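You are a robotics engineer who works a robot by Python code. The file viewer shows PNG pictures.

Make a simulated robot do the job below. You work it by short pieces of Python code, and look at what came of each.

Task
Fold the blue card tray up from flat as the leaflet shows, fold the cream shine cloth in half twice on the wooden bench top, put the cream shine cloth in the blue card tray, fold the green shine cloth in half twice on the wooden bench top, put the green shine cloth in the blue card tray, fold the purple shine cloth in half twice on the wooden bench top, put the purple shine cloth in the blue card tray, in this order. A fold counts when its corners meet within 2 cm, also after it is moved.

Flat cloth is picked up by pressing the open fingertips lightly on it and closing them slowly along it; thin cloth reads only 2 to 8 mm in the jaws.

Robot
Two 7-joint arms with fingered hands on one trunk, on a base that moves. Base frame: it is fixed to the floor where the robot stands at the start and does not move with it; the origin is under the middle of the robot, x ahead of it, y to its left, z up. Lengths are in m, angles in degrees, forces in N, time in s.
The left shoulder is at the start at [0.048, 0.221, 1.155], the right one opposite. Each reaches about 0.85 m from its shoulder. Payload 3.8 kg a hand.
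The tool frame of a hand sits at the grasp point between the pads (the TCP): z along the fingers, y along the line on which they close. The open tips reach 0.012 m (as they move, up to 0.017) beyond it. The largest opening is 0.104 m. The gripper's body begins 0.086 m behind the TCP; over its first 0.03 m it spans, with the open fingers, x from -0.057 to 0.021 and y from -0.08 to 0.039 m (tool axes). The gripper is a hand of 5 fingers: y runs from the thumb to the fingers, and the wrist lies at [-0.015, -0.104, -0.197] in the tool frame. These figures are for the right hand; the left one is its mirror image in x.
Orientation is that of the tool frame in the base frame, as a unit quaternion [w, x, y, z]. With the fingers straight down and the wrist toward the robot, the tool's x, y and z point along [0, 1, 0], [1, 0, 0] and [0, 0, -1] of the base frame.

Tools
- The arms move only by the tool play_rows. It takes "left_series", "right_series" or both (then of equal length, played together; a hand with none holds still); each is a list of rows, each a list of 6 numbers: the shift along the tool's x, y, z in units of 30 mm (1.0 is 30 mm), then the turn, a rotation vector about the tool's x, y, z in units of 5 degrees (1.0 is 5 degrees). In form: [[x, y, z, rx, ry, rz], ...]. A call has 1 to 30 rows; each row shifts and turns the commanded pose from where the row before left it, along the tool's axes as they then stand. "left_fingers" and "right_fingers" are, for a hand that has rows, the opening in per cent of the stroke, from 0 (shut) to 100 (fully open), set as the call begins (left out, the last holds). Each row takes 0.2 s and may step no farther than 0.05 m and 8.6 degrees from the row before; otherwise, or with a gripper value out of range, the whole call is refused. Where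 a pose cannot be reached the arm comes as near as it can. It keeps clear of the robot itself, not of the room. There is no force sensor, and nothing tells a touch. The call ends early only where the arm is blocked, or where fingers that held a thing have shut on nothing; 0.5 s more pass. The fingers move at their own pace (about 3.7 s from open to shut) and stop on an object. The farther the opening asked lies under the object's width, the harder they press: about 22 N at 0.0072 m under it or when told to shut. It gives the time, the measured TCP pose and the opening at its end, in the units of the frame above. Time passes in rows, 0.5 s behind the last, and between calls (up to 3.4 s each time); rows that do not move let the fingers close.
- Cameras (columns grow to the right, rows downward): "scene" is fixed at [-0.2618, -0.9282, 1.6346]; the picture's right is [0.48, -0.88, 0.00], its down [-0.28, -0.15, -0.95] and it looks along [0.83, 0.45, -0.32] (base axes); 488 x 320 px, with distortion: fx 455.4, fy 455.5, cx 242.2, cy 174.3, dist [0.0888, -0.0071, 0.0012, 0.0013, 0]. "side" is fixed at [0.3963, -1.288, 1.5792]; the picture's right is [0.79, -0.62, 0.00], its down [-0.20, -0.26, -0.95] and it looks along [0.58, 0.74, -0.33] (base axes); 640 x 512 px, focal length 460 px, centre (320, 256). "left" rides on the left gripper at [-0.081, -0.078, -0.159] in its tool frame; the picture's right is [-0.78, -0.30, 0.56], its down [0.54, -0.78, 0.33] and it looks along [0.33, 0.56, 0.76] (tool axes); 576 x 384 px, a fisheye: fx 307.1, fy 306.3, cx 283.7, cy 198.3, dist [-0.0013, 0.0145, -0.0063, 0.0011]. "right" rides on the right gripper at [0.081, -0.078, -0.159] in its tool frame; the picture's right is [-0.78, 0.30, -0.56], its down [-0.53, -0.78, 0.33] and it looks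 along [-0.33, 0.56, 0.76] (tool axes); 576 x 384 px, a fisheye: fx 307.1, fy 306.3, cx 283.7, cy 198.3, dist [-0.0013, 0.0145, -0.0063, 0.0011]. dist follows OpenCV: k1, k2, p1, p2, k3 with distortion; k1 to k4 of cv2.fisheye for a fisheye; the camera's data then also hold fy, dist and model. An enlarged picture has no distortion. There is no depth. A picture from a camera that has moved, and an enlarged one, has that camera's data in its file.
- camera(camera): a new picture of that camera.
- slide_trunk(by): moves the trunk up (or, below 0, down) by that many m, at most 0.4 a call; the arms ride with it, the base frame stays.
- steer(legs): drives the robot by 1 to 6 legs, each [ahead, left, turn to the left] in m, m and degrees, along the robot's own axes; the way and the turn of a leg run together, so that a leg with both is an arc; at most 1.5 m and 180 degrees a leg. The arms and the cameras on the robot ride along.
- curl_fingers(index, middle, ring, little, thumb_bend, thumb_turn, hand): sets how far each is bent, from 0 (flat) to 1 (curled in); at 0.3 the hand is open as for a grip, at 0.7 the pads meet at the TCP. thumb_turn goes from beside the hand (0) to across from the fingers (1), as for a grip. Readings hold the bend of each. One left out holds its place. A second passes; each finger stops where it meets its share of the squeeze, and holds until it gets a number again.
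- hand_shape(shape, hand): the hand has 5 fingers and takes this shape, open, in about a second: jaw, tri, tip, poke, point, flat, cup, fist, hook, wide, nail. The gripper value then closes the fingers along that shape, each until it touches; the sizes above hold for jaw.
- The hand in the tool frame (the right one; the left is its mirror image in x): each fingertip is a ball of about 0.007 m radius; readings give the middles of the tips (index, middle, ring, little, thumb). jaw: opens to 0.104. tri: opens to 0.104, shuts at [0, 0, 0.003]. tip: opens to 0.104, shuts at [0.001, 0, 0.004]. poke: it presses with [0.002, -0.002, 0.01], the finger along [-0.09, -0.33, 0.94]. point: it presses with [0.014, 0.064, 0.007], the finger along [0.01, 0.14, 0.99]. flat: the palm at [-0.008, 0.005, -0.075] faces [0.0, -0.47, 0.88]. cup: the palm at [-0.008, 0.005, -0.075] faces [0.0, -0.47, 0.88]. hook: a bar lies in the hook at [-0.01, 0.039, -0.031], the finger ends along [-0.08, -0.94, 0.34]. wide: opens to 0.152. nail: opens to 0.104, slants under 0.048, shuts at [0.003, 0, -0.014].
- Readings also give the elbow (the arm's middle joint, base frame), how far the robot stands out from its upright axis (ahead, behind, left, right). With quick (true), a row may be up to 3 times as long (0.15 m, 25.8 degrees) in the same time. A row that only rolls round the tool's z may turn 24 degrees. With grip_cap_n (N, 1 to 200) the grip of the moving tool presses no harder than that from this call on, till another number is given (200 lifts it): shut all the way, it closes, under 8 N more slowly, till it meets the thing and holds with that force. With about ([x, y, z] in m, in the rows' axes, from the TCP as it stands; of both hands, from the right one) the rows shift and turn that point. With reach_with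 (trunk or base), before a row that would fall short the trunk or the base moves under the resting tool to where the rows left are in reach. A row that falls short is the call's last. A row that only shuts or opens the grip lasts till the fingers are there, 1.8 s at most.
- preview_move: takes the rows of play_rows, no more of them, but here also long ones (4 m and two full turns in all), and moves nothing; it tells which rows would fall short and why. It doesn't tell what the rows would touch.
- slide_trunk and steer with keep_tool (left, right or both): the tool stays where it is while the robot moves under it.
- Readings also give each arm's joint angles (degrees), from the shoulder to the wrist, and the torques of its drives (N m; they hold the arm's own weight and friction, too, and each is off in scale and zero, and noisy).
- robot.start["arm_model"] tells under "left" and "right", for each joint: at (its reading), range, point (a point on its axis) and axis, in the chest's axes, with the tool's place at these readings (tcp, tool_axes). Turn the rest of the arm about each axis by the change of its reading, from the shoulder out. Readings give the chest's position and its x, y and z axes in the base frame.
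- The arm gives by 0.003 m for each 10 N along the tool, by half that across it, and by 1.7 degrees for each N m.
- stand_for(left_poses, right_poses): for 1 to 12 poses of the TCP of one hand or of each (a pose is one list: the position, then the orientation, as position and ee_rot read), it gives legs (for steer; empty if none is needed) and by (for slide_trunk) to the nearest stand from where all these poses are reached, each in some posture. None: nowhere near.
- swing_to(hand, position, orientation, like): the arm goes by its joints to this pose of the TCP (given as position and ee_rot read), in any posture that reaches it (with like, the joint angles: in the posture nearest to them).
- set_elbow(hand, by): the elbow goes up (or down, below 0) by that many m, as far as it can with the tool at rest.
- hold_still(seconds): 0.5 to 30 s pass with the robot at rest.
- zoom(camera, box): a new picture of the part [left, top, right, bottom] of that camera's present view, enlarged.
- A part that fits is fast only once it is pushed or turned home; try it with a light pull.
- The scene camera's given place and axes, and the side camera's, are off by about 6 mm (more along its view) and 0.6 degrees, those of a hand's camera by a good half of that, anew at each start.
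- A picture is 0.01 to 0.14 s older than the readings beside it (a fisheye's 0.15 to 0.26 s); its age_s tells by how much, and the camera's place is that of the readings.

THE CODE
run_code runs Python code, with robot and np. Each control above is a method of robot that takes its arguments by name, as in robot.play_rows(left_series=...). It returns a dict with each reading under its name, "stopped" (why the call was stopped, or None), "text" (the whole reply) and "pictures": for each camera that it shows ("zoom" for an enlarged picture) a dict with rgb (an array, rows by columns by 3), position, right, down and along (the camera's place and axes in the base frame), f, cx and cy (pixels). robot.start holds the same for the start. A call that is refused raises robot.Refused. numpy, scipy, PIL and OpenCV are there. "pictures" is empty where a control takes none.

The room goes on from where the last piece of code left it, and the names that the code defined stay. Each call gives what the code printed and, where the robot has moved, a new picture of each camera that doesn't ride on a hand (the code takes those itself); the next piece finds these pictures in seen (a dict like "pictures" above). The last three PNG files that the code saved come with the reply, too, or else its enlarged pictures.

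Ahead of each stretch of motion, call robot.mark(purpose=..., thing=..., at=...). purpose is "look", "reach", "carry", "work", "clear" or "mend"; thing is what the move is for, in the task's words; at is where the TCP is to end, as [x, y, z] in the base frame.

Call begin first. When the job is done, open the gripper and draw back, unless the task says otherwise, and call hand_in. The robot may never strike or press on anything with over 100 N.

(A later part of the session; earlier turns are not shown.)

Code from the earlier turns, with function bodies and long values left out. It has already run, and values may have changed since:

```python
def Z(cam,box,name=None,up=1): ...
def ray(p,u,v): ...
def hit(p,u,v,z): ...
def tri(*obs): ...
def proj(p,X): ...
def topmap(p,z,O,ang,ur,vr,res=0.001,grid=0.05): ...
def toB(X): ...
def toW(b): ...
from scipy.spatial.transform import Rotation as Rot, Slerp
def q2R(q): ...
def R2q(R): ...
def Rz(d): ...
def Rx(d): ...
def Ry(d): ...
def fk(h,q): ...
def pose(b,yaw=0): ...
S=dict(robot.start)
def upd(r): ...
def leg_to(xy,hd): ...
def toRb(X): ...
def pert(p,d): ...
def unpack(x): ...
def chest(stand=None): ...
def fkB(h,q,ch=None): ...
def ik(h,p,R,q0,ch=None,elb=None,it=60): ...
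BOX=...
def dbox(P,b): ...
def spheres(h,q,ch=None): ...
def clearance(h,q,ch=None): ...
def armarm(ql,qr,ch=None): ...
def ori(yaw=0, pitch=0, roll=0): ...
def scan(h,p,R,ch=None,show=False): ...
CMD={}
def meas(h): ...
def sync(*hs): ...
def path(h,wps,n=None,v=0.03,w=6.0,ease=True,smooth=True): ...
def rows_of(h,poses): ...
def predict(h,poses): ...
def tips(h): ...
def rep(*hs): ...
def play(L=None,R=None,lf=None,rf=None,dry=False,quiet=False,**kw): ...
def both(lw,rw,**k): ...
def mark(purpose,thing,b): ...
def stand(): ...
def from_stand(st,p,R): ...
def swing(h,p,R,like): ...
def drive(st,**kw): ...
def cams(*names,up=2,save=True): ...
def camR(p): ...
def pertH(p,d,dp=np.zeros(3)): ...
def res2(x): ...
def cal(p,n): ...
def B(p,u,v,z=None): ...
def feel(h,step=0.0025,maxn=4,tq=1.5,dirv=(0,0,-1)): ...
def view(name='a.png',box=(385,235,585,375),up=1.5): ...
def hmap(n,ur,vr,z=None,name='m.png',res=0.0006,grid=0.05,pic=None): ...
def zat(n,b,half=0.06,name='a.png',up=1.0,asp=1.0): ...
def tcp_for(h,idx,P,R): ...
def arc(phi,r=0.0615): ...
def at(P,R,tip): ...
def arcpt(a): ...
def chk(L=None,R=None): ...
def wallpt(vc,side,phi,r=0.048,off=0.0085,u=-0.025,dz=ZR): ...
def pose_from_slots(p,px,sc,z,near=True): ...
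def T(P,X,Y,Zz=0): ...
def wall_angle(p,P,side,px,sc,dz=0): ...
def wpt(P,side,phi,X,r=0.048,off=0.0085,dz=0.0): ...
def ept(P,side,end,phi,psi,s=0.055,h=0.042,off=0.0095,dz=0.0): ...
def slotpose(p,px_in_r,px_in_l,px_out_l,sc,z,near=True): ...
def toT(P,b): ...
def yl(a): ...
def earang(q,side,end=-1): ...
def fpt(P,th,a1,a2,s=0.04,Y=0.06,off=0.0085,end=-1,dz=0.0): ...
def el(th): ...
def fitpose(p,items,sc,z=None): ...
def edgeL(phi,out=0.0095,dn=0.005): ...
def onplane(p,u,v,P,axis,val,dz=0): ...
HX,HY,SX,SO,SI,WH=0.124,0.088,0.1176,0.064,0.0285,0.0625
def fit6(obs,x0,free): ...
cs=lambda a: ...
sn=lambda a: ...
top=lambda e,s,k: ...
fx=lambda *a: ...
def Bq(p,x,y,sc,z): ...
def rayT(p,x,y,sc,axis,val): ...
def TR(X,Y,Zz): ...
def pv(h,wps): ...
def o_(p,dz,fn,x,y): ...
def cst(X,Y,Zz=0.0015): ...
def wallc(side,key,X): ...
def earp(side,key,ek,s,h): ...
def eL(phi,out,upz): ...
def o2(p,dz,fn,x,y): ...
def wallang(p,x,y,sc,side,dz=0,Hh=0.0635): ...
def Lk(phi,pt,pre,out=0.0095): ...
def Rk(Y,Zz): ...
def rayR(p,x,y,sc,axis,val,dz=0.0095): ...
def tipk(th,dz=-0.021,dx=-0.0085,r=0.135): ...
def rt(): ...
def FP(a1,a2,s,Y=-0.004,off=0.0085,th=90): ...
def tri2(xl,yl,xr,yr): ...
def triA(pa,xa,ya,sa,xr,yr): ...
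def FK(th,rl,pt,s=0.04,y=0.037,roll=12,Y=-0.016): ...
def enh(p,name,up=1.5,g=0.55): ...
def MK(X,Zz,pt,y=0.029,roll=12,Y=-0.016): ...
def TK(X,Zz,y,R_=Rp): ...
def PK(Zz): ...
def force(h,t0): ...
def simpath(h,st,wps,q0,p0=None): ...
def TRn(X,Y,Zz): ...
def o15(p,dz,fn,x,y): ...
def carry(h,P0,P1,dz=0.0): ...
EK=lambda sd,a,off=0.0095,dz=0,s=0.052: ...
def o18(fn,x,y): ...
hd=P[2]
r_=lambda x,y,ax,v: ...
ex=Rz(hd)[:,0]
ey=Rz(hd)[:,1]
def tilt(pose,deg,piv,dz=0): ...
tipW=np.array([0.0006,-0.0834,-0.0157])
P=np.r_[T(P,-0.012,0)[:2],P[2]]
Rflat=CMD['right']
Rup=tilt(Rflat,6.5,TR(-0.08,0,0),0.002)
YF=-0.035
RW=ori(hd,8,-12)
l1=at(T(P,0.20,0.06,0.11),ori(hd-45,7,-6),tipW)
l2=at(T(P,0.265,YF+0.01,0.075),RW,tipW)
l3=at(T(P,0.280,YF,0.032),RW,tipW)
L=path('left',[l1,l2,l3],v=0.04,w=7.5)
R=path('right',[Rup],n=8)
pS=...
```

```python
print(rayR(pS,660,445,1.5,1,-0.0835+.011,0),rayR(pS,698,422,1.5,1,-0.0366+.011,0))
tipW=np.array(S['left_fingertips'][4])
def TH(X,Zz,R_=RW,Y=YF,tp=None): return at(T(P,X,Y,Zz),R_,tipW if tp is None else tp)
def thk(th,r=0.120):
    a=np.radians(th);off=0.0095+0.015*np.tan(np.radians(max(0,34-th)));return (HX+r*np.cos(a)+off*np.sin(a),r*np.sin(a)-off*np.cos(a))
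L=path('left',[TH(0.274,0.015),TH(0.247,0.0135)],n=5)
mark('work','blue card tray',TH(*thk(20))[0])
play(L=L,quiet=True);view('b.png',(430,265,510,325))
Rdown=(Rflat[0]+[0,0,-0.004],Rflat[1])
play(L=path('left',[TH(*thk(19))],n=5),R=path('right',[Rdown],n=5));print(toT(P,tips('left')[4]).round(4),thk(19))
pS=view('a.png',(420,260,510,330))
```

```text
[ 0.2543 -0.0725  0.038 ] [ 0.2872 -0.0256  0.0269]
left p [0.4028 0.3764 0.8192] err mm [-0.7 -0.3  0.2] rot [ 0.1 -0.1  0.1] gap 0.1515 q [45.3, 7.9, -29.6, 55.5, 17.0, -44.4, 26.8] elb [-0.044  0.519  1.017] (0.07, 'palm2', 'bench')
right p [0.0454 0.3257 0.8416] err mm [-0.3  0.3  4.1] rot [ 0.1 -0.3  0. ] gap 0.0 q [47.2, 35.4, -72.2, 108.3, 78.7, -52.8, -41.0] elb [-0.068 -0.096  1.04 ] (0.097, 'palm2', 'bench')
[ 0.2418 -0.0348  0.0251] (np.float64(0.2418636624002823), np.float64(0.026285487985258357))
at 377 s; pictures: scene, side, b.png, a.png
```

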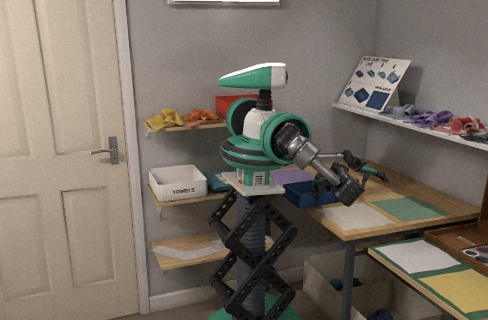

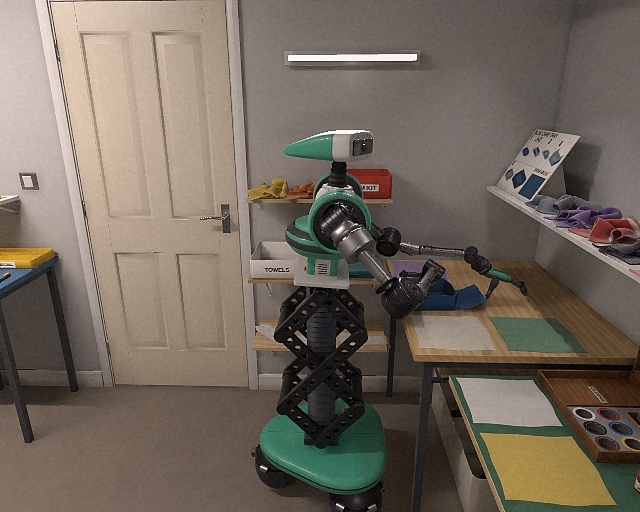

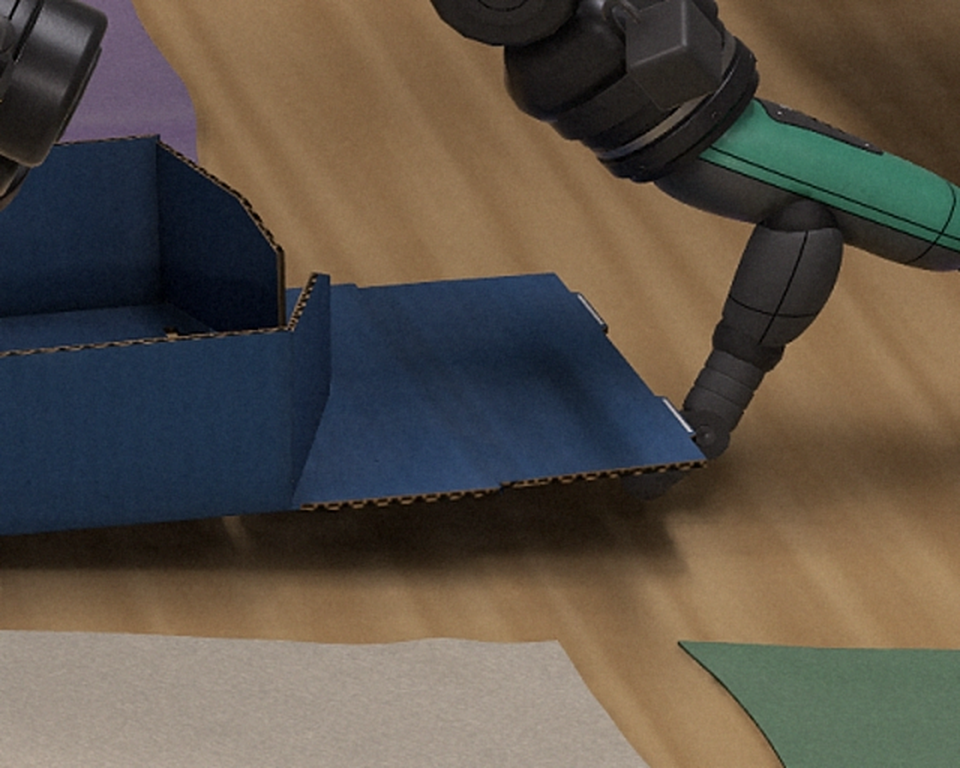

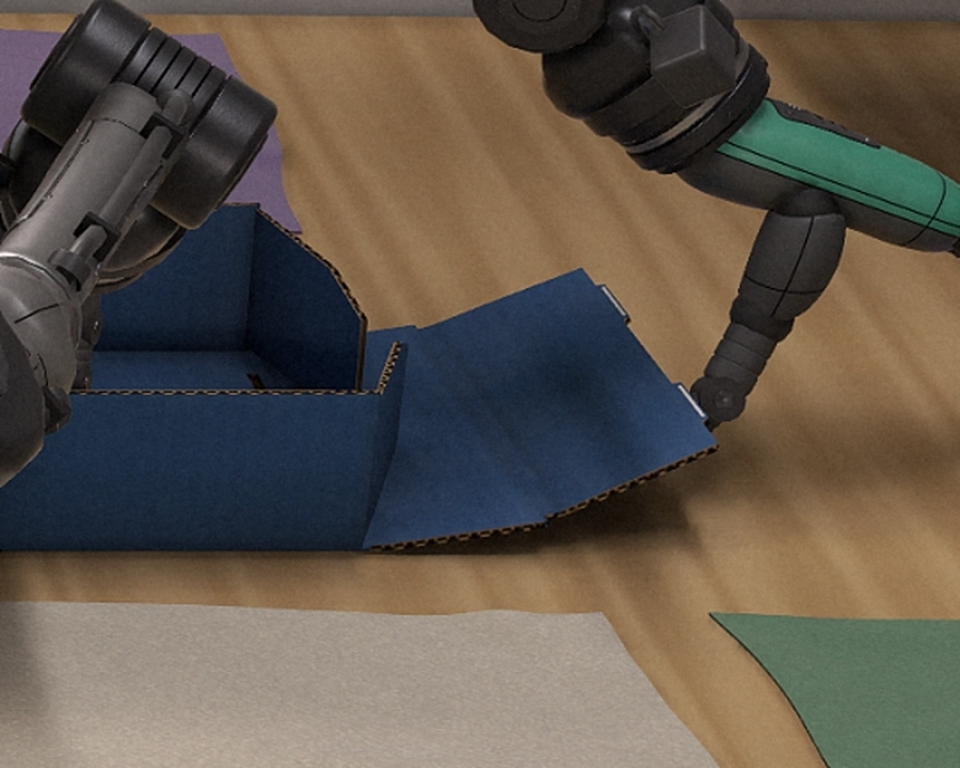

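```python
play(L=path('left',[TH(0.236,0.040)],n=3));rep('right')
pS=view('a.png',(435,270,495,318))
for nm,x,y in(): pass
```

```text
left p [0.3976 0.376  0.8328] err mm [-0.  -0.5  0.1] rot [ 0.  -0.2  0.1] gap 0.1515 q [44.1, 9.0, -29.3, 60.2, 16.7, -47.5, 27.6] elb [-0.049  0.524  1.013] (0.083, 'palm2', 'bench')
right p [0.0452 0.3255 0.842 ] err mm [-0.5  0.1  4.5] rot [ 0.2 -0.4  0. ] gap 0.0 q [47.3, 35.5, -72.2, 108.4, 78.7, -52.8, -40.9] elb [-0.068 -0.096  1.04 ] (0.098, 'palm2', 'bench')
at 378 s; pictures: scene, side, a.png
```

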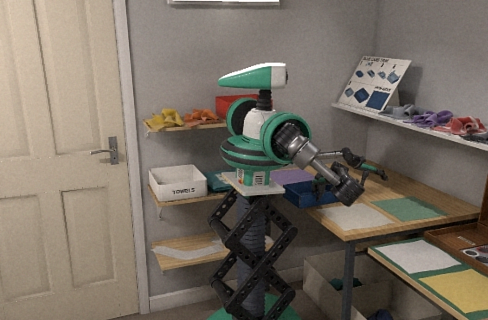

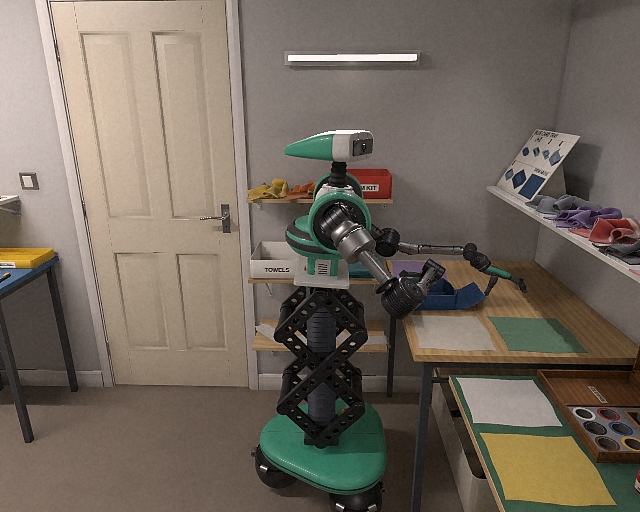

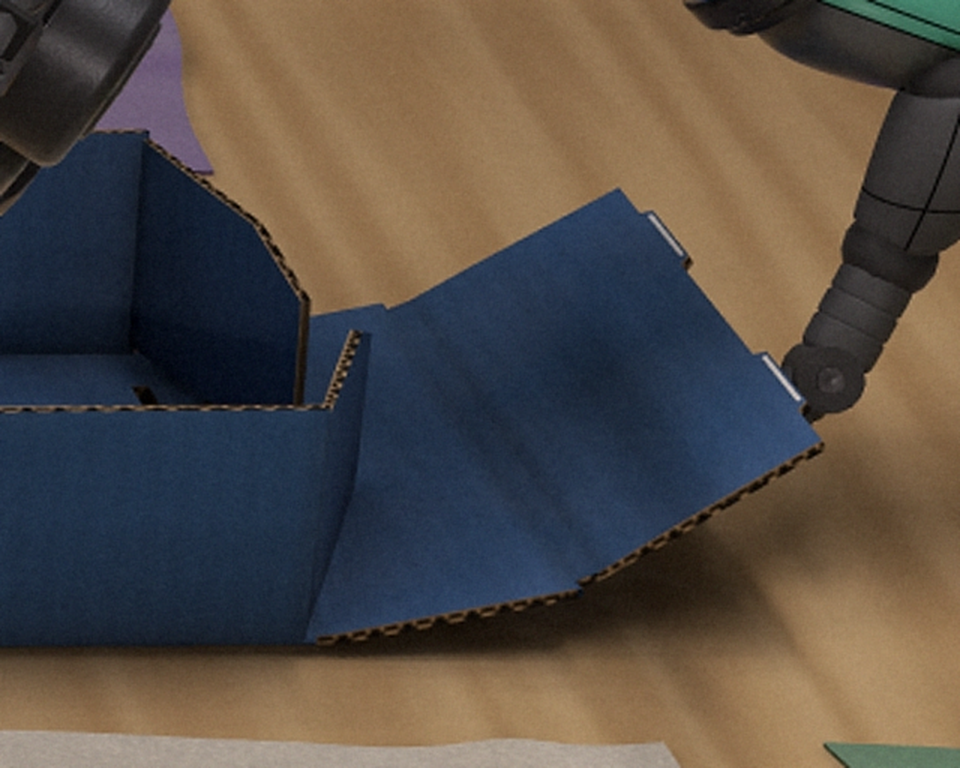

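```python
import inspect
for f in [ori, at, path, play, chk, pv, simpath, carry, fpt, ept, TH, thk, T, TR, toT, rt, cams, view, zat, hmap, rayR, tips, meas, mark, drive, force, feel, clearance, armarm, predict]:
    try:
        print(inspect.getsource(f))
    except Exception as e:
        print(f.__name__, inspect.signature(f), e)
rep()
```

```text
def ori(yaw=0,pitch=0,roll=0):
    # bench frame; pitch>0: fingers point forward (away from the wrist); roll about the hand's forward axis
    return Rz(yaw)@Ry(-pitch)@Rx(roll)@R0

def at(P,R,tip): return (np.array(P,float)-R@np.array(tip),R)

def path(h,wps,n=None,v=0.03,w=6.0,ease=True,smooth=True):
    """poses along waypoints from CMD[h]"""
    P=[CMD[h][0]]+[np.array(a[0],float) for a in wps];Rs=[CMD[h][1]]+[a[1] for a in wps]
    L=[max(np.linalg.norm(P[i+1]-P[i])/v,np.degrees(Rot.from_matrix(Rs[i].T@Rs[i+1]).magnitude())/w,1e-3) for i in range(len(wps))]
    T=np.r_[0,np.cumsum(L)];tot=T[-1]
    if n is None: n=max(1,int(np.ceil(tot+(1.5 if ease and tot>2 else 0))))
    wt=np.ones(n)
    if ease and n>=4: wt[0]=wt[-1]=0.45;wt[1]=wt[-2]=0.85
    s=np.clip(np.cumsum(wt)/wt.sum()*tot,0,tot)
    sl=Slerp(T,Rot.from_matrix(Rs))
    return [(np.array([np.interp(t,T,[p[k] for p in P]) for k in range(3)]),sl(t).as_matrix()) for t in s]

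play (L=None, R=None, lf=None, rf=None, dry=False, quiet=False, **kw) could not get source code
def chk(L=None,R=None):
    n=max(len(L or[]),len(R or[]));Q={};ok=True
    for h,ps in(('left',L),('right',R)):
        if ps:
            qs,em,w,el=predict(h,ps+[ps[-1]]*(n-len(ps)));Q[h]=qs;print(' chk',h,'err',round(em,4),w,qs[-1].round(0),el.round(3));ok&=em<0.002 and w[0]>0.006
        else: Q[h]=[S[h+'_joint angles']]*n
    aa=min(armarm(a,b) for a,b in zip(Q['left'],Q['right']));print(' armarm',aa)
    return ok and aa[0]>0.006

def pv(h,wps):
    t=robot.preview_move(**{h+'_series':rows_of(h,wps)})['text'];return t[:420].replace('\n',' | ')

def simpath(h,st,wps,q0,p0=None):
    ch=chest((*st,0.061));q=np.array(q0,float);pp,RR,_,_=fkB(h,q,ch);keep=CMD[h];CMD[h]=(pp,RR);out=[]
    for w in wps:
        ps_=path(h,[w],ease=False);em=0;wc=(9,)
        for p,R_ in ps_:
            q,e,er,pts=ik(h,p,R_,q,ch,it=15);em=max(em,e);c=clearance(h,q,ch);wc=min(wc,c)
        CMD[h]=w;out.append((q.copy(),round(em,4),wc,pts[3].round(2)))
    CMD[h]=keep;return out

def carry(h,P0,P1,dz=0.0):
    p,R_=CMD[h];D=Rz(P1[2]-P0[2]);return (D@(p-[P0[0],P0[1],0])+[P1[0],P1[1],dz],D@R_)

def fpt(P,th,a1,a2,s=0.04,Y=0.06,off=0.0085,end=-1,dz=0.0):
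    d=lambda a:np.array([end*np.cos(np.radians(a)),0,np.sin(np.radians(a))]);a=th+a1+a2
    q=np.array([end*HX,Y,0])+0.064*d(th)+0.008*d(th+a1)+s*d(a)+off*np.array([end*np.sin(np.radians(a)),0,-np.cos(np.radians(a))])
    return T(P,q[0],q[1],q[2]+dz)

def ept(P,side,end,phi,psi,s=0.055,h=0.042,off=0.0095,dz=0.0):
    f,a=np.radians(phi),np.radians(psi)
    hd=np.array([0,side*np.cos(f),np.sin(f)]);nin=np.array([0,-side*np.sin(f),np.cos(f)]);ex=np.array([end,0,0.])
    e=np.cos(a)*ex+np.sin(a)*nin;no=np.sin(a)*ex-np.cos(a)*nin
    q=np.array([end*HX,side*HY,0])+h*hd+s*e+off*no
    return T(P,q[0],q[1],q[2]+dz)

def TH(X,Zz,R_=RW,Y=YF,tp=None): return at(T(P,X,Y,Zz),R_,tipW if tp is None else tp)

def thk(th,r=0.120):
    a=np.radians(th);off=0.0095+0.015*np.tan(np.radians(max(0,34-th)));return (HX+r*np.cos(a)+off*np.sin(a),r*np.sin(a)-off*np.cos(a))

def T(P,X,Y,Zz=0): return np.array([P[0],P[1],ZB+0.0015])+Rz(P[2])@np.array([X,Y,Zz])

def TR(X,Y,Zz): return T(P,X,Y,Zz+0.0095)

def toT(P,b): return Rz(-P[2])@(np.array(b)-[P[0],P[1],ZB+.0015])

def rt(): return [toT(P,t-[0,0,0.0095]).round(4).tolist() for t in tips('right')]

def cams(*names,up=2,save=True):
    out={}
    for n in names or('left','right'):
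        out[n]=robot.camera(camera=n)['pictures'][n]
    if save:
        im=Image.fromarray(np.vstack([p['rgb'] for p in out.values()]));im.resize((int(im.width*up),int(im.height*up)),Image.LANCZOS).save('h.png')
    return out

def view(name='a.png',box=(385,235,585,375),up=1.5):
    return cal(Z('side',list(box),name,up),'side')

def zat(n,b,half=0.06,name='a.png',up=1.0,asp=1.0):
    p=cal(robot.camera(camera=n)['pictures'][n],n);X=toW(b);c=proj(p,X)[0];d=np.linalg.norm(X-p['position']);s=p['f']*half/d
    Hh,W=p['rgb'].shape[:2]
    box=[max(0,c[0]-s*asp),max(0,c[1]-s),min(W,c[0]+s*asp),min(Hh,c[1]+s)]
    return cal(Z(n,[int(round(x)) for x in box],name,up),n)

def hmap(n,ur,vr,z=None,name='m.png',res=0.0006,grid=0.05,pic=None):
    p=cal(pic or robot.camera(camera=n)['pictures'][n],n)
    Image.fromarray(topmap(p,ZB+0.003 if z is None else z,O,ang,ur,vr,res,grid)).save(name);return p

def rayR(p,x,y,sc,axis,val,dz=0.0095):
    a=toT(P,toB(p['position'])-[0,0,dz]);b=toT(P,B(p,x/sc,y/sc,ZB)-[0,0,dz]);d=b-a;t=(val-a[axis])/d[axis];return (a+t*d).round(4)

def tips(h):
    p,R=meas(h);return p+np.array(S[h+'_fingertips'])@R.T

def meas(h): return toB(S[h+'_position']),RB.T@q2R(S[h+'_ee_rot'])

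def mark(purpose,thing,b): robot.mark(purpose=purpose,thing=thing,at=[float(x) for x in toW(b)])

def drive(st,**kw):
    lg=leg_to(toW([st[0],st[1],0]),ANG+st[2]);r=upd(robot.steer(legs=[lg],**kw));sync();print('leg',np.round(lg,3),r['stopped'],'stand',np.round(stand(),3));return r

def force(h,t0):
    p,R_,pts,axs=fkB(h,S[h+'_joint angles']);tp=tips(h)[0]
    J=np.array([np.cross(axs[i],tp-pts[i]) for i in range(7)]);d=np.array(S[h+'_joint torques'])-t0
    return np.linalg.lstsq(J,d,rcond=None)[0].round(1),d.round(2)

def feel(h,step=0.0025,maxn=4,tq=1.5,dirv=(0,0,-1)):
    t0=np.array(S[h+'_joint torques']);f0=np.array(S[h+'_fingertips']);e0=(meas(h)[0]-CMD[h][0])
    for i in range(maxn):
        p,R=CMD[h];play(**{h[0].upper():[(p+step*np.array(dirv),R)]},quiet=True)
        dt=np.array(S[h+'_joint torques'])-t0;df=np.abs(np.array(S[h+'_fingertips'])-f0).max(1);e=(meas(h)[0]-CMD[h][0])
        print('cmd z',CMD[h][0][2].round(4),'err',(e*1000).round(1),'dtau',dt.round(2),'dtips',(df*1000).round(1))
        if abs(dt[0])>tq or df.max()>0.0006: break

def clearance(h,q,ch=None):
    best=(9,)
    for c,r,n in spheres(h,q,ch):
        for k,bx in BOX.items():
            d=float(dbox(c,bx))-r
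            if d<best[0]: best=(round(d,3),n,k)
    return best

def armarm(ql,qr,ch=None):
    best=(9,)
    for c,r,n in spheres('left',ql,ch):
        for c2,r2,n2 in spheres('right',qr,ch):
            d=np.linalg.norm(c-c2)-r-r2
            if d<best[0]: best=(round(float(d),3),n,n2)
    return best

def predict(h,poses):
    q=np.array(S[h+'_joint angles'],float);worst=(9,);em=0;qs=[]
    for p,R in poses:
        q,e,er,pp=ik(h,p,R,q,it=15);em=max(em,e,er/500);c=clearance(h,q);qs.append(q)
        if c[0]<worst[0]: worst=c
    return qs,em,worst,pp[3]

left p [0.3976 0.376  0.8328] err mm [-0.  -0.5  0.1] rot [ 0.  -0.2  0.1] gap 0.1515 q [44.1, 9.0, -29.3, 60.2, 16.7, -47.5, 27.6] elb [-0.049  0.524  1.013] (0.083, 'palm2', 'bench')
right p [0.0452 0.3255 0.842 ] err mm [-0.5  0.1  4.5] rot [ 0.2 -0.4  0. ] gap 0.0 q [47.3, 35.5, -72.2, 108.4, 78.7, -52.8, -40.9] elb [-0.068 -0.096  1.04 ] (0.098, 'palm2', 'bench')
at 378 s; pictures: none, as the robot has not moved
```

```python
pv1=view('a.png',(385,235,585,375),2.0)
cams('left','right',up=2)
Z('scene',[150,140,400,310],'b.png',1.5)
print(P, hd)
print(tips('left').round(3))
print(toT(P,tips('left')[4]), rt())
```

```text
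[0.0752 0.4033 1.9908] 1.990800799471901
[[0.477 0.376 0.859]
 [0.477 0.392 0.854]
 [0.478 0.41  0.855]
 [0.469 0.432 0.87 ]
 [0.313 0.377 0.835]]
[ 0.2367 -0.0343  0.0389] [[-0.0397, -0.0726, 0.032], [-0.022, -0.0719, 0.0334], [-0.0061, -0.0725, 0.037], [0.0087, -0.0736, 0.049], [-0.0326, -0.0857, 0.032]]
at 378 s; pictures: a.png, h.png, b.png
```

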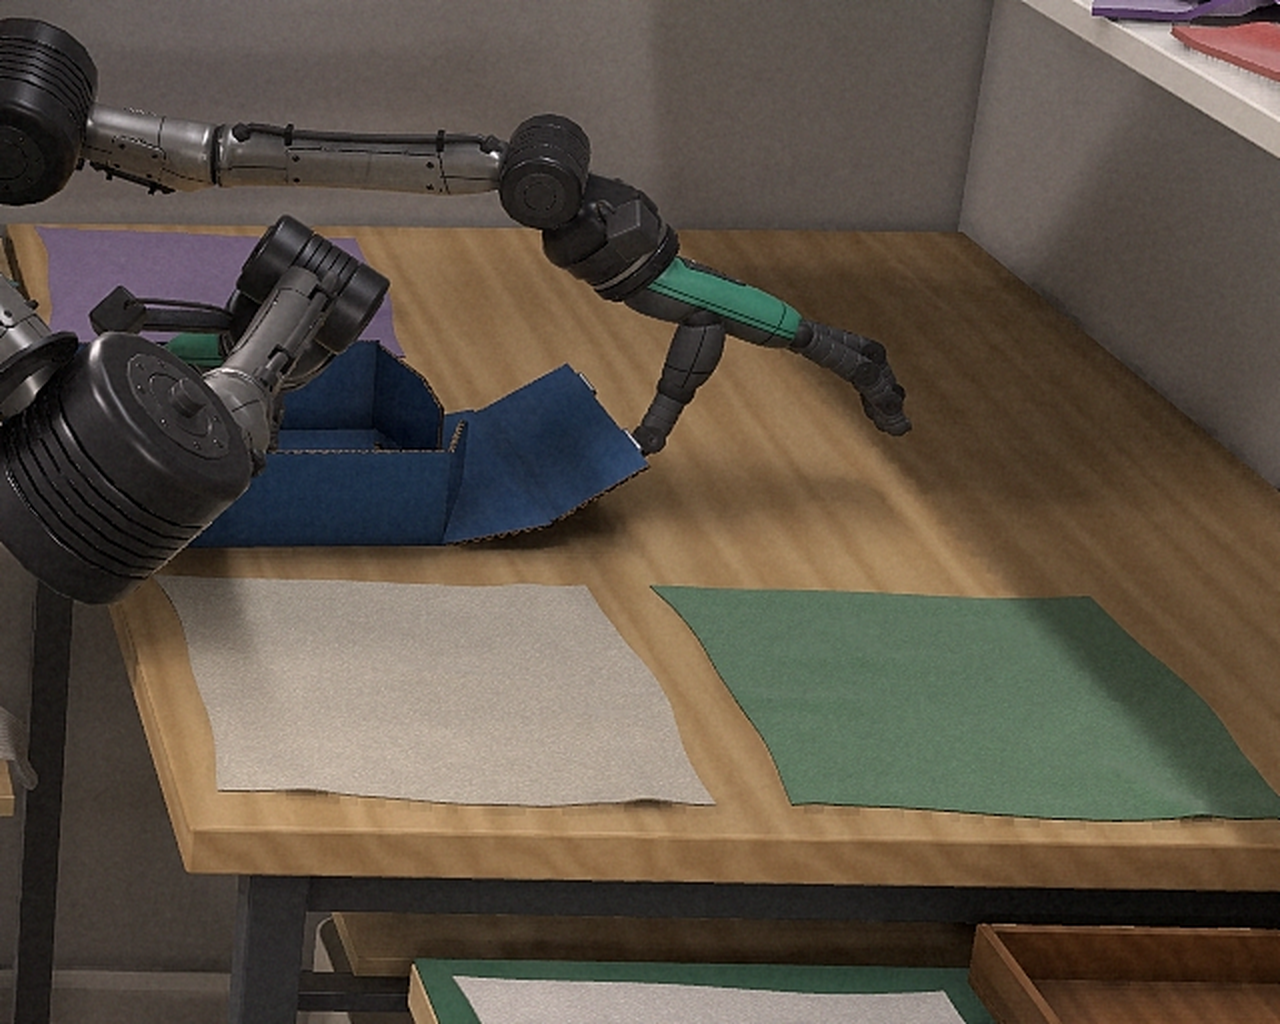

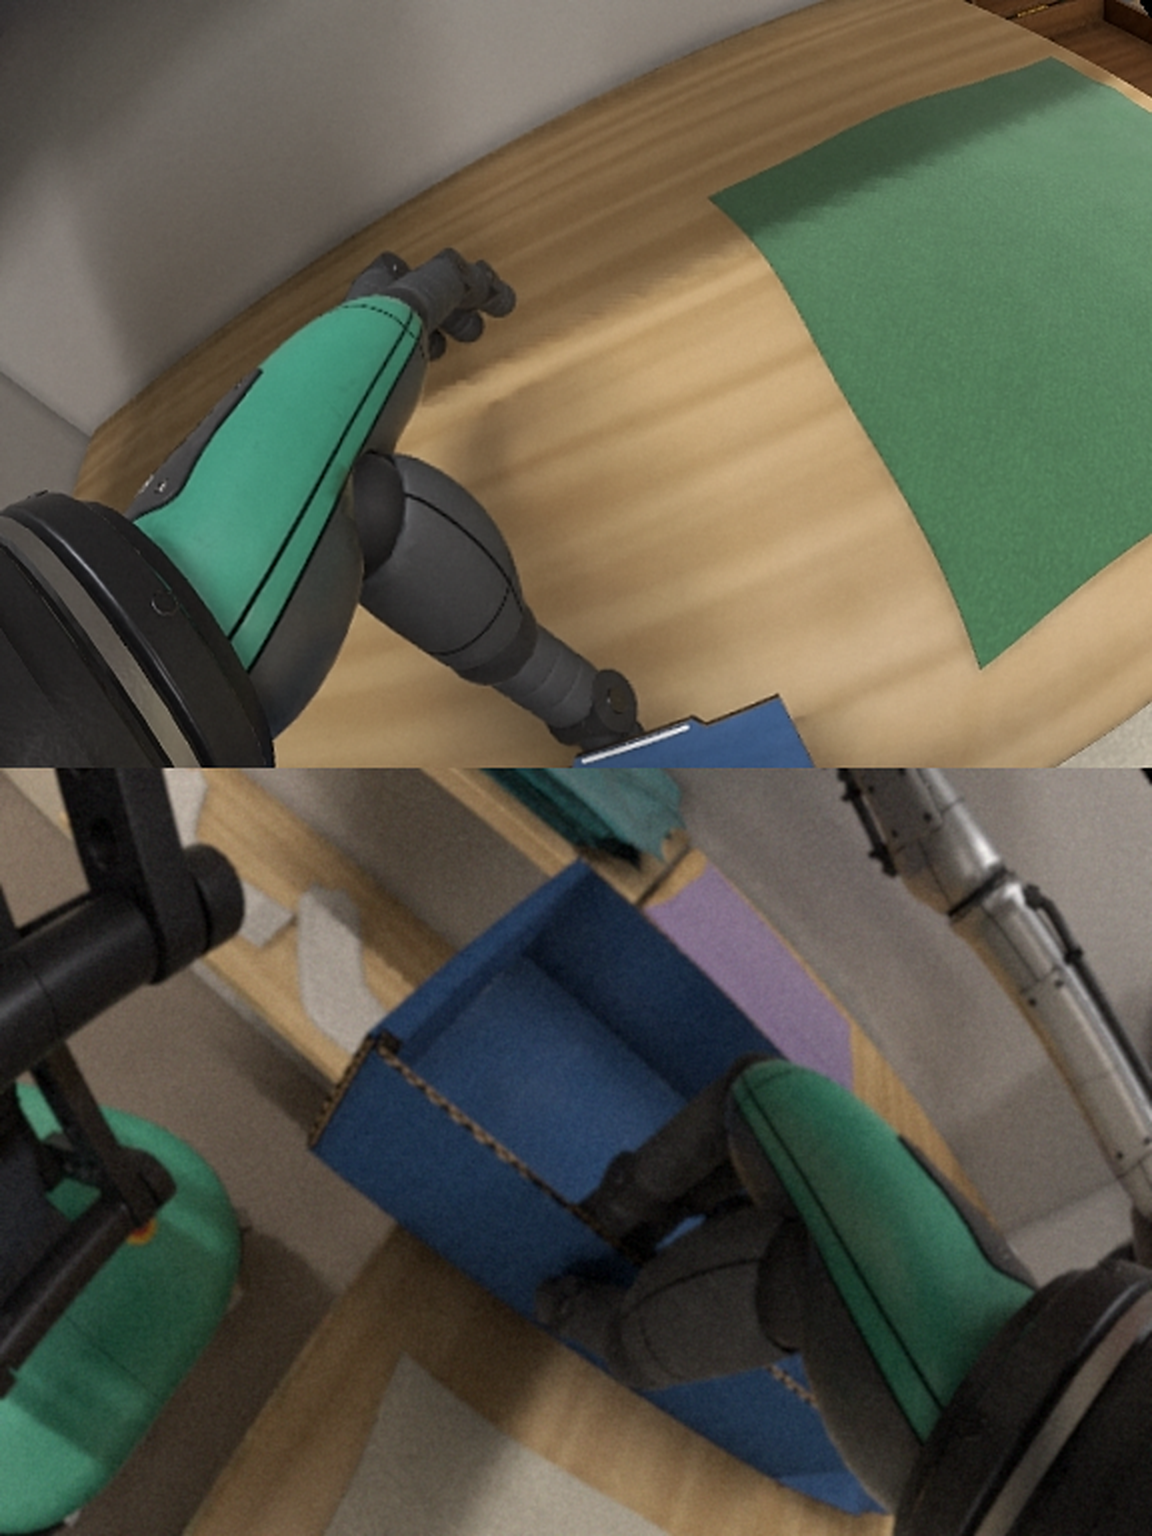

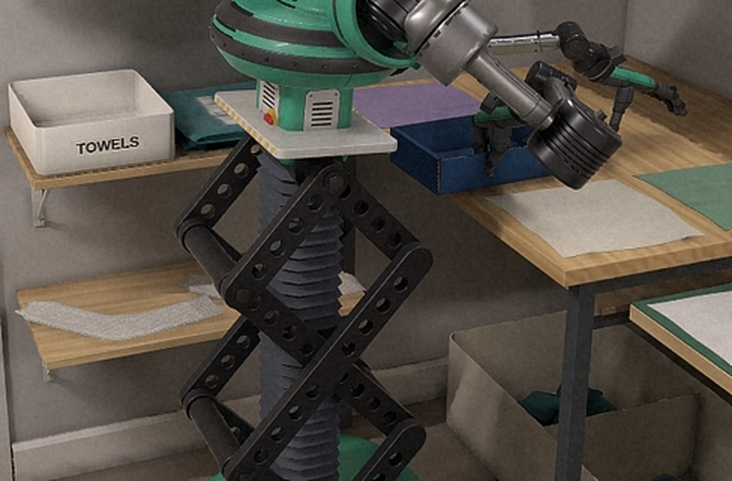

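```python
print(rayR(pv1,447,545,2,2,0,dz=0), rayR(pv1,200,548,2,2,0,dz=0), rayR(pv1,449,450,2,1,-0.09,dz=0))
pz=view('a.png',(428,280,498,325),2.0)
print(stand(), BOX)
```

```text
[ 0.1272 -0.071   0.    ] [-0.0239 -0.0745  0.    ] [ 0.1167 -0.09    0.0715]
(np.float64(-0.28741998754096626), np.float64(0.2678514858540954), np.float64(1.0765001060477601)) {'bench': ((0, 0, 0.72), (0.745, 0.925, 0.7945)), 'wallL': ((-2, 0.915, 0), (1, 1.2, 2.5)), 'wallB': ((0.75, -2, 0), (1, 1, 2.5)), 'mid': ((-0.66, 0.625, 0.77), (-0.01, 0.95, 0.8)), 'shirts': ((-0.38, 0.64, 0.8), (-0.02, 0.95, 0.836)), 'towel': ((-0.655, 0.65, 0.8), (-0.4, 0.95, 0.887)), 'upper': ((-0.665, 0.688, 1.14), (-0.01, 0.95, 1.27)), 'brk': ((-0.075, 0.78, 1.06), (-0.02, 0.95, 1.14)), 'shelf': ((0.465, -1, 1.14), (0.75, 0.95, 1.5)), 'side': ((0.2, -1.2, 0.5), (0.75, -0.02, 0.77))}
at 378 s; pictures: a.png
```

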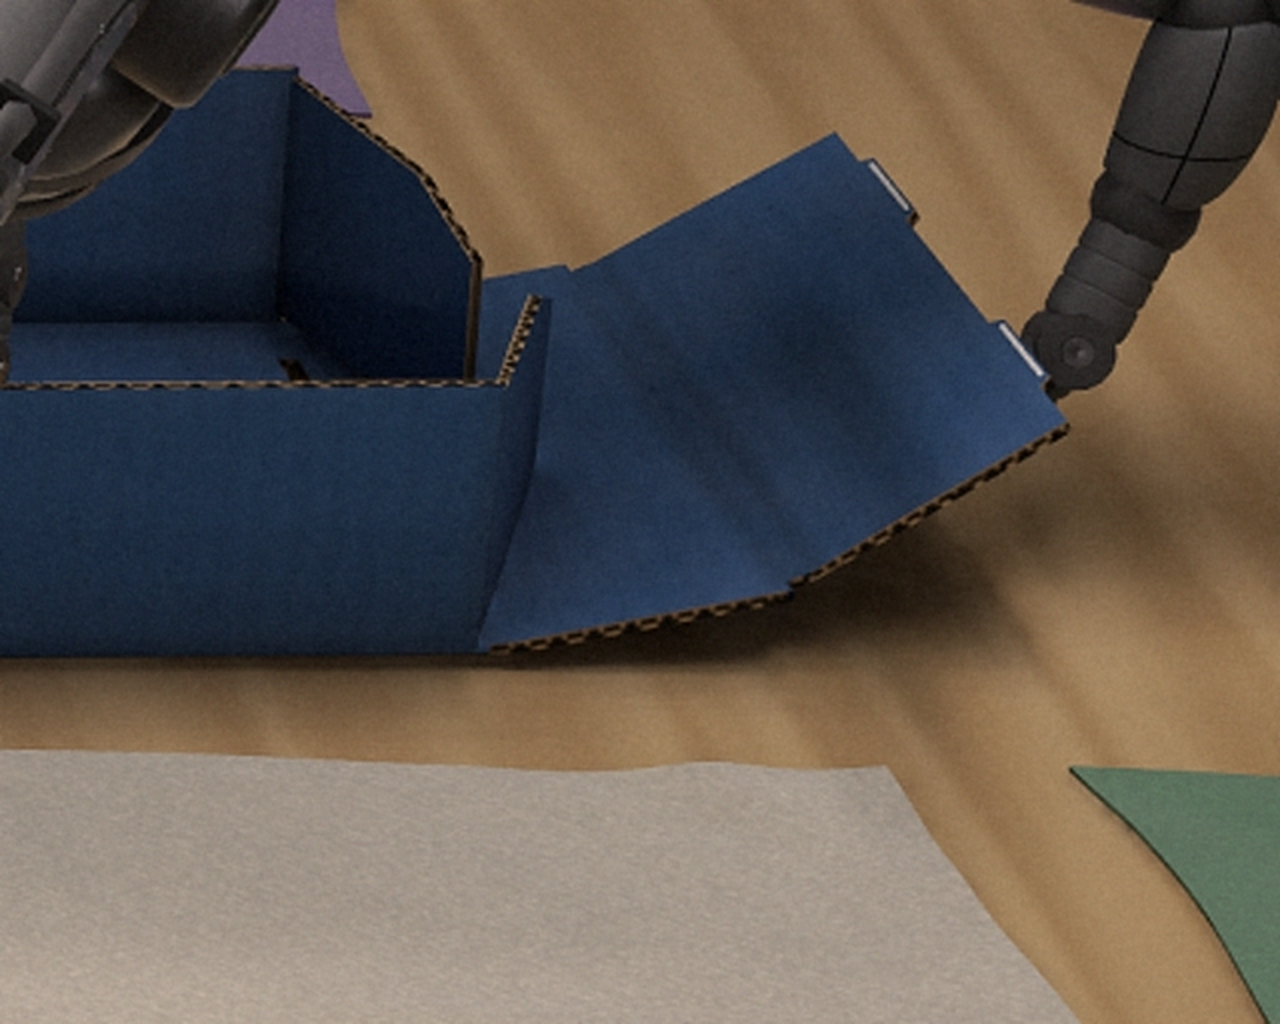

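```python
tipRT=np.array([0,-0.06,0.002]);tipRI=np.array([0.006,0.059,0.003])
def qsol(h,wps):
    ps=path(h,wps,ease=False);qs,em,w,el=predict(h,ps);return qs[-1],em,w
for yawR,roll,pit in [(0,12,10),(0,20,10),(10,12,10),(20,12,10),(0,30,10)]:
    RR=ori(hd+yawR,pit,roll)
    # place by index tip
    pose=at(TR(0.164,0.021+0.005,0.03),RR,tipRI)
    up=(CMD['right'][0]+[0,0,0.06],CMD['right'][1])
    q,em,w=qsol('right',[up,(pose[0]+[0,0,0.07],RR),pose])
    tp=[toT(P,pose[0]+RR@np.array(t)-[0,0,0.0095]).round(3).tolist() for t in ([0.006,0.059,0.003],[-0.011,0.059,0.004],[-0.028,0.06,0],[-0.043,0.057,-0.019],[0,-0.06,0.002])]
    print((yawR,roll,pit),q.round(0),round(em,4),w,tp)
    for Y,RL in [(-0.035,RW),(0.06,RW),(0.06,ori(hd,8,-25)),(0.06,ori(hd-15,8,-20))]:
        out=[]
        for th in (20,35,50):
            X,Zz=thk(th);ql,el,wl=qsol('left',[TH(X,Zz,RL,Y)]);out.append((armarm(ql,q),round(el,3),wl[0]))
        print('   ',Y,out)
```

```text
(0, 12, 10) [ 33.   1. -65.  88. -12. -69.  72.] 0.0 (0.077, 'palm2', 'bench') [[0.164, 0.026, 0.03], [0.165, 0.01, 0.026], [0.166, -0.008, 0.026], [0.16, -0.027, 0.041], [0.047, 0.02, 0.009]]
    -0.035 [((-0.033, 'fore', 'cam'), np.float64(0.0), 0.071), ((-0.027, 'fore', 'cam'), np.float64(0.0), 0.104), ((-0.019, 'fore', 'cam'), np.float64(0.0), 0.106)]
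    0.06 [((0.023, 'fore', 'cam'), np.float64(0.0), 0.071), ((0.033, 'fore', 'cam'), np.float64(0.0), 0.073), ((0.038, 'fore', 'cam'), np.float64(0.0), 0.071)]
    0.06 [((0.04, 'fore', 'cam'), np.float64(0.0), 0.062), ((0.049, 'fore', 'cam'), np.float64(0.0), 0.071), ((0.055, 'fore', 'cam'), np.float64(0.0), 0.071)]
    0.06 [((0.036, 'elb', 'cam'), np.float64(0.0), 0.066), ((0.048, 'fore', 'cam'), np.float64(0.0), 0.06), ((0.057, 'fore', 'cam'), np.float64(0.0), 0.058)]
(0, 20, 10) [ 28.   4. -60.  90. -11. -61.  71.] 0.0 (0.07, 'palm2', 'bench') [[0.164, 0.026, 0.03], [0.165, 0.01, 0.023], [0.167, -0.007, 0.021], [0.161, -0.028, 0.034], [0.047, 0.02, 0.008]]
    -0.035 [((-0.015, 'fore', 'cam'), np.float64(0.0), 0.071), ((-0.008, 'fore', 'cam'), np.float64(0.0), 0.104), ((-0.0, 'fore', 'cam'), np.float64(0.0), 0.106)]
    0.06 [((0.048, 'fore', 'cam'), np.float64(0.0), 0.071), ((0.057, 'fore', 'cam'), np.float64(0.0), 0.073), ((0.06, 'fore', 'cam'), np.float64(0.0), 0.071)]
    0.06 [((0.065, 'fore', 'cam'), np.float64(0.0), 0.062), ((0.074, 'fore', 'cam'), np.float64(0.0), 0.071), ((0.079, 'fore', 'cam'), np.float64(0.0), 0.071)]
    0.06 [((0.051, 'elb', 'cam'), np.float64(0.0), 0.066), ((0.072, 'fore', 'cam'), np.float64(0.0), 0.06), ((0.081, 'fore', 'cam'), np.float64(0.0), 0.058)]
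(10, 12, 10) [ 35.   7. -64.  91.  -3. -62.  63.] 0.0 (0.077, 'palm2', 'bench') [[0.164, 0.026, 0.03], [0.168, 0.01, 0.026], [0.172, -0.007, 0.026], [0.169, -0.026, 0.041], [0.05, -0.0, 0.009]]
    -0.035 [((-0.009, 'fore', 'cam'), np.float64(0.0), 0.071), ((-0.002, 'fore', 'cam'), np.float64(0.0), 0.104), ((0.006, 'fore', 'cam'), np.float64(0.0), 0.106)]
    0.06 [((0.053, 'fore', 'cam'), np.float64(0.0), 0.071), ((0.062, 'fore', 'cam'), np.float64(0.0), 0.073), ((0.066, 'fore', 'cam'), np.float64(0.0), 0.071)]
    0.06 [((0.07, 'fore', 'cam'), np.float64(0.0), 0.062), ((0.079, 'fore', 'cam'), np.float64(0.0), 0.071), ((0.085, 'fore', 'cam'), np.float64(0.0), 0.071)]
    0.06 [((0.053, 'elb', 'cam'), np.float64(0.0), 0.066), ((0.076, 'elb', 'cam'), np.float64(0.0), 0.06), ((0.087, 'fore', 'cam'), np.float64(0.0), 0.058)]
(20, 12, 10) [ 37.  12. -64.  92.   9. -55.  52.] 0.0 (0.077, 'palm2', 'bench') [[0.164, 0.026, 0.03], [0.17, 0.011, 0.026], [0.177, -0.005, 0.026], [0.178, -0.025, 0.041], [0.056, -0.02, 0.009]]
    -0.035 [((0.019, 'fore', 'cam'), np.float64(0.0), 0.071), ((0.026, 'fore', 'cam'), np.float64(0.0), 0.104), ((0.029, 'fore', 'cam'), np.float64(0.0), 0.106)]
    0.06 [((0.07, 'cam', 'palm2'), np.float64(0.0), 0.071), ((0.082, 'cam', 'palm2'), np.float64(0.0), 0.073), ((0.092, 'cam', 'palm2'), np.float64(0.0), 0.071)]
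    0.06 [((0.091, 'cam', 'palm2'), np.float64(0.0), 0.062), ((0.103, 'cam', 'palm2'), np.float64(0.0), 0.071), ((0.112, 'cam', 'palm2'), np.float64(0.0), 0.071)]
    0.06 [((0.077, 'elb', 'cam'), np.float64(0.0), 0.066), ((0.095, 'cam', 'palm2'), np.float64(0.0), 0.06), ((0.106, 'cam', 'palm2'), np.float64(0.0), 0.058)]
(0, 30, 10) [ 22.   5. -53.  92.  -8. -49.  68.] 0.0 (0.06, 'palm2', 'bench') [[0.164, 0.026, 0.03], [0.166, 0.012, 0.021], [0.167, -0.005, 0.016], [0.163, -0.027, 0.024], [0.047, 0.02, 0.007]]
    -0.035 [((0.014, 'fore', 'cam'), np.float64(0.0), 0.071), ((0.022, 'fore', 'cam'), np.float64(0.0), 0.104), ((0.025, 'fore', 'cam'), np.float64(0.0), 0.106)]
    0.06 [((0.08, 'fore', 'cam'), np.float64(0.0), 0.071), ((0.087, 'fore', 'cam'), np.float64(0.0), 0.073), ((0.09, 'fore', 'cam'), np.float64(0.0), 0.071)]
    0.06 [((0.094, 'elb', 'cam'), np.float64(0.0), 0.062), ((0.106, 'fore', 'cam'), np.float64(0.0), 0.071), ((0.111, 'fore', 'cam'), np.float64(0.0), 0.071)]
    0.06 [((0.075, 'elb', 'cam'), np.float64(0.0), 0.066), ((0.099, 'elb', 'cam'), np.float64(0.0), 0.06), ((0.113, 'fore', 'cam'), np.float64(0.0), 0.058)]
at 378 s; pictures: none, as the robot has not moved
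```

```python
print(rayR(pz,478,260,2,1,0.015,dz=0), rayR(pz,538,452,2,1,-0.013,dz=0), rayR(pz,836,133,2,1,0.085,dz=0), rayR(pz,1067,428,2,1,-0.085,dz=0), rayR(pz,482,652,2,1,-0.088,dz=0), rayR(pz,283,320,2,1,0.086,dz=0))
RW2=ori(hd,8,-20);YF=0.018
Lp=path('left',[TH(0.240,0.030,RW,-0.03),TH(0.240,0.029,RW2,YF)],v=0.018)
RE=ori(hd+3,17,21)
pE=at(TR(0.050,0.022,0.009),RE,tipRT)
print([toT(P,pE[0]+RE@np.array(t)-[0,0,0.0095]).round(3).tolist() for t in ([0.006,0.059,0.003],[-0.011,0.059,0.004],[-0.028,0.06,0],[-0.043,0.057,-0.019],[0,-0.06,0.002])])
ok=chk(L=Lp)
keep=CMD['left']
p0,R0_=CMD['right']
Rw=[(p0+[0,0,0.035],R0_),(p0+[0.01,0.01,0.07],ori(hd+80,9,4)),(pE[0]+[-0.005,-0.01,0.075],ori(hd+20,15,17)),(pE[0]+[0,0,0.055],RE)]
Rp=path('right',Rw,v=0.03,w=7.5)
qL=predict('left',Lp)[0][-1];qs,em,w,el=predict('right',Rp);print(len(Lp),len(Rp),em,w,qs[-1].round(0),min(armarm(qL,q) for q in qs))
print(pv('right',Rw))
```

```text
[0.1428 0.015  0.0541] [ 0.1514 -0.013   0.0204] [0.2433 0.085  0.0555] [ 0.2385 -0.085   0.0582] [ 0.1199 -0.088   0.0082] [0.1212 0.086  0.0089]
[[0.163, 0.034, 0.045], [0.166, 0.019, 0.038], [0.168, 0.001, 0.036], [0.163, -0.02, 0.047], [0.05, 0.022, 0.009]]
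 chk left err 0.0 (0.066, 'palm2', 'bench') [ 43.  15. -25.  57.  36. -42.  14.] [-0.056  0.554  1.014]
 armarm (0.106, 'fore', 'palm2')
5 15 2.3459384768907636e-05 (0.106, 'palm2', 'bench') [ 29.   5. -60.  99. -12. -62.  68.] (0.048, 'fore', 'cam')
every row is in reach | right fingertips at the last pose, as now bent (base frame): [[1.877, -0.25, 0.889], [1.868, -0.265, 0.883], [1.857, -0.277, 0.881], [1.844, -0.291, 0.887], [1.863, -0.248, 0.885]]
at 378 s; pictures: scene, side
```

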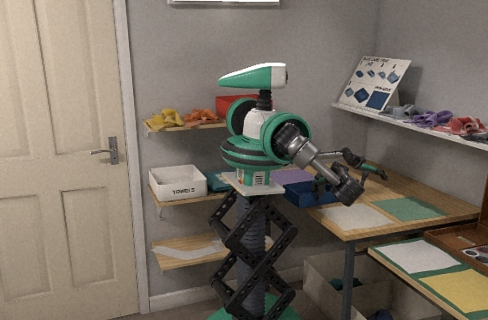

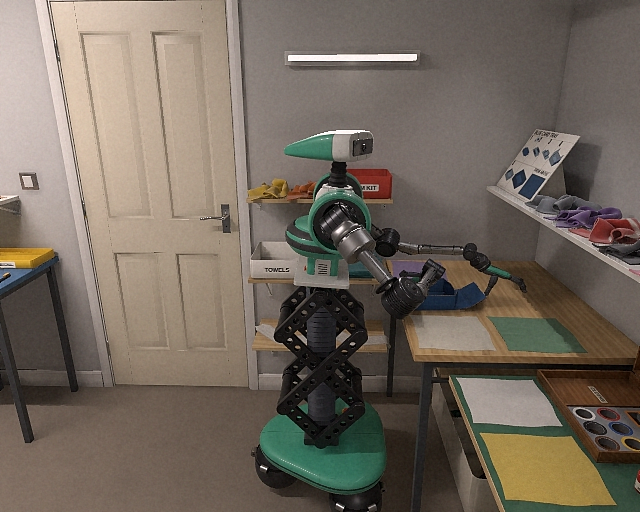

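```python
mark('work','blue card tray: far flap',Lp[-1][0])
play(L=Lp)
mark('reach','blue card tray: far ears',Rp[-1][0])
p0,R0_=Rflat
pre=[(CMD['right'][0]+[0,0,0.004],CMD['right'][1])]*2
keep=CMD['right'];CMD['right']=pre[-1];Rp=pre+path('right',Rw,v=0.03,w=7.5);CMD['right']=keep
play(R=Rp,rf=100)
print(rt())
pv1=view('a.png',(400,255,540,345),2.0)
hp=cams('right',up=2)
```

```text
left p [0.3998 0.4274 0.823 ] err mm [ 0.  -0.2  0.7] rot [ 0.1 -0.1  0.2] gap 0.1515 q [42.8, 14.5, -24.6, 57.3, 35.0, -42.0, 14.6] elb [-0.057  0.554  1.013] (0.068, 'palm2', 'bench')
right p [0.1809 0.4305 0.8896] err mm [-0.2 -0.7  0.8] rot [-0.  -0.2 -0. ] gap 0.099 q [28.9, 5.3, -59.1, 99.8, -12.8, -62.4, 67.6] elb [-0.113  0.049  0.959] (0.132, 'palm2', 'bench')
[[0.1612, 0.0334, 0.1005], [0.1669, 0.0177, 0.0946], [0.1675, 0.0014, 0.0934], [0.1616, -0.0207, 0.1037], [0.0516, 0.0213, 0.0651]]
at 383 s; pictures: scene, side, a.png, h.png
```

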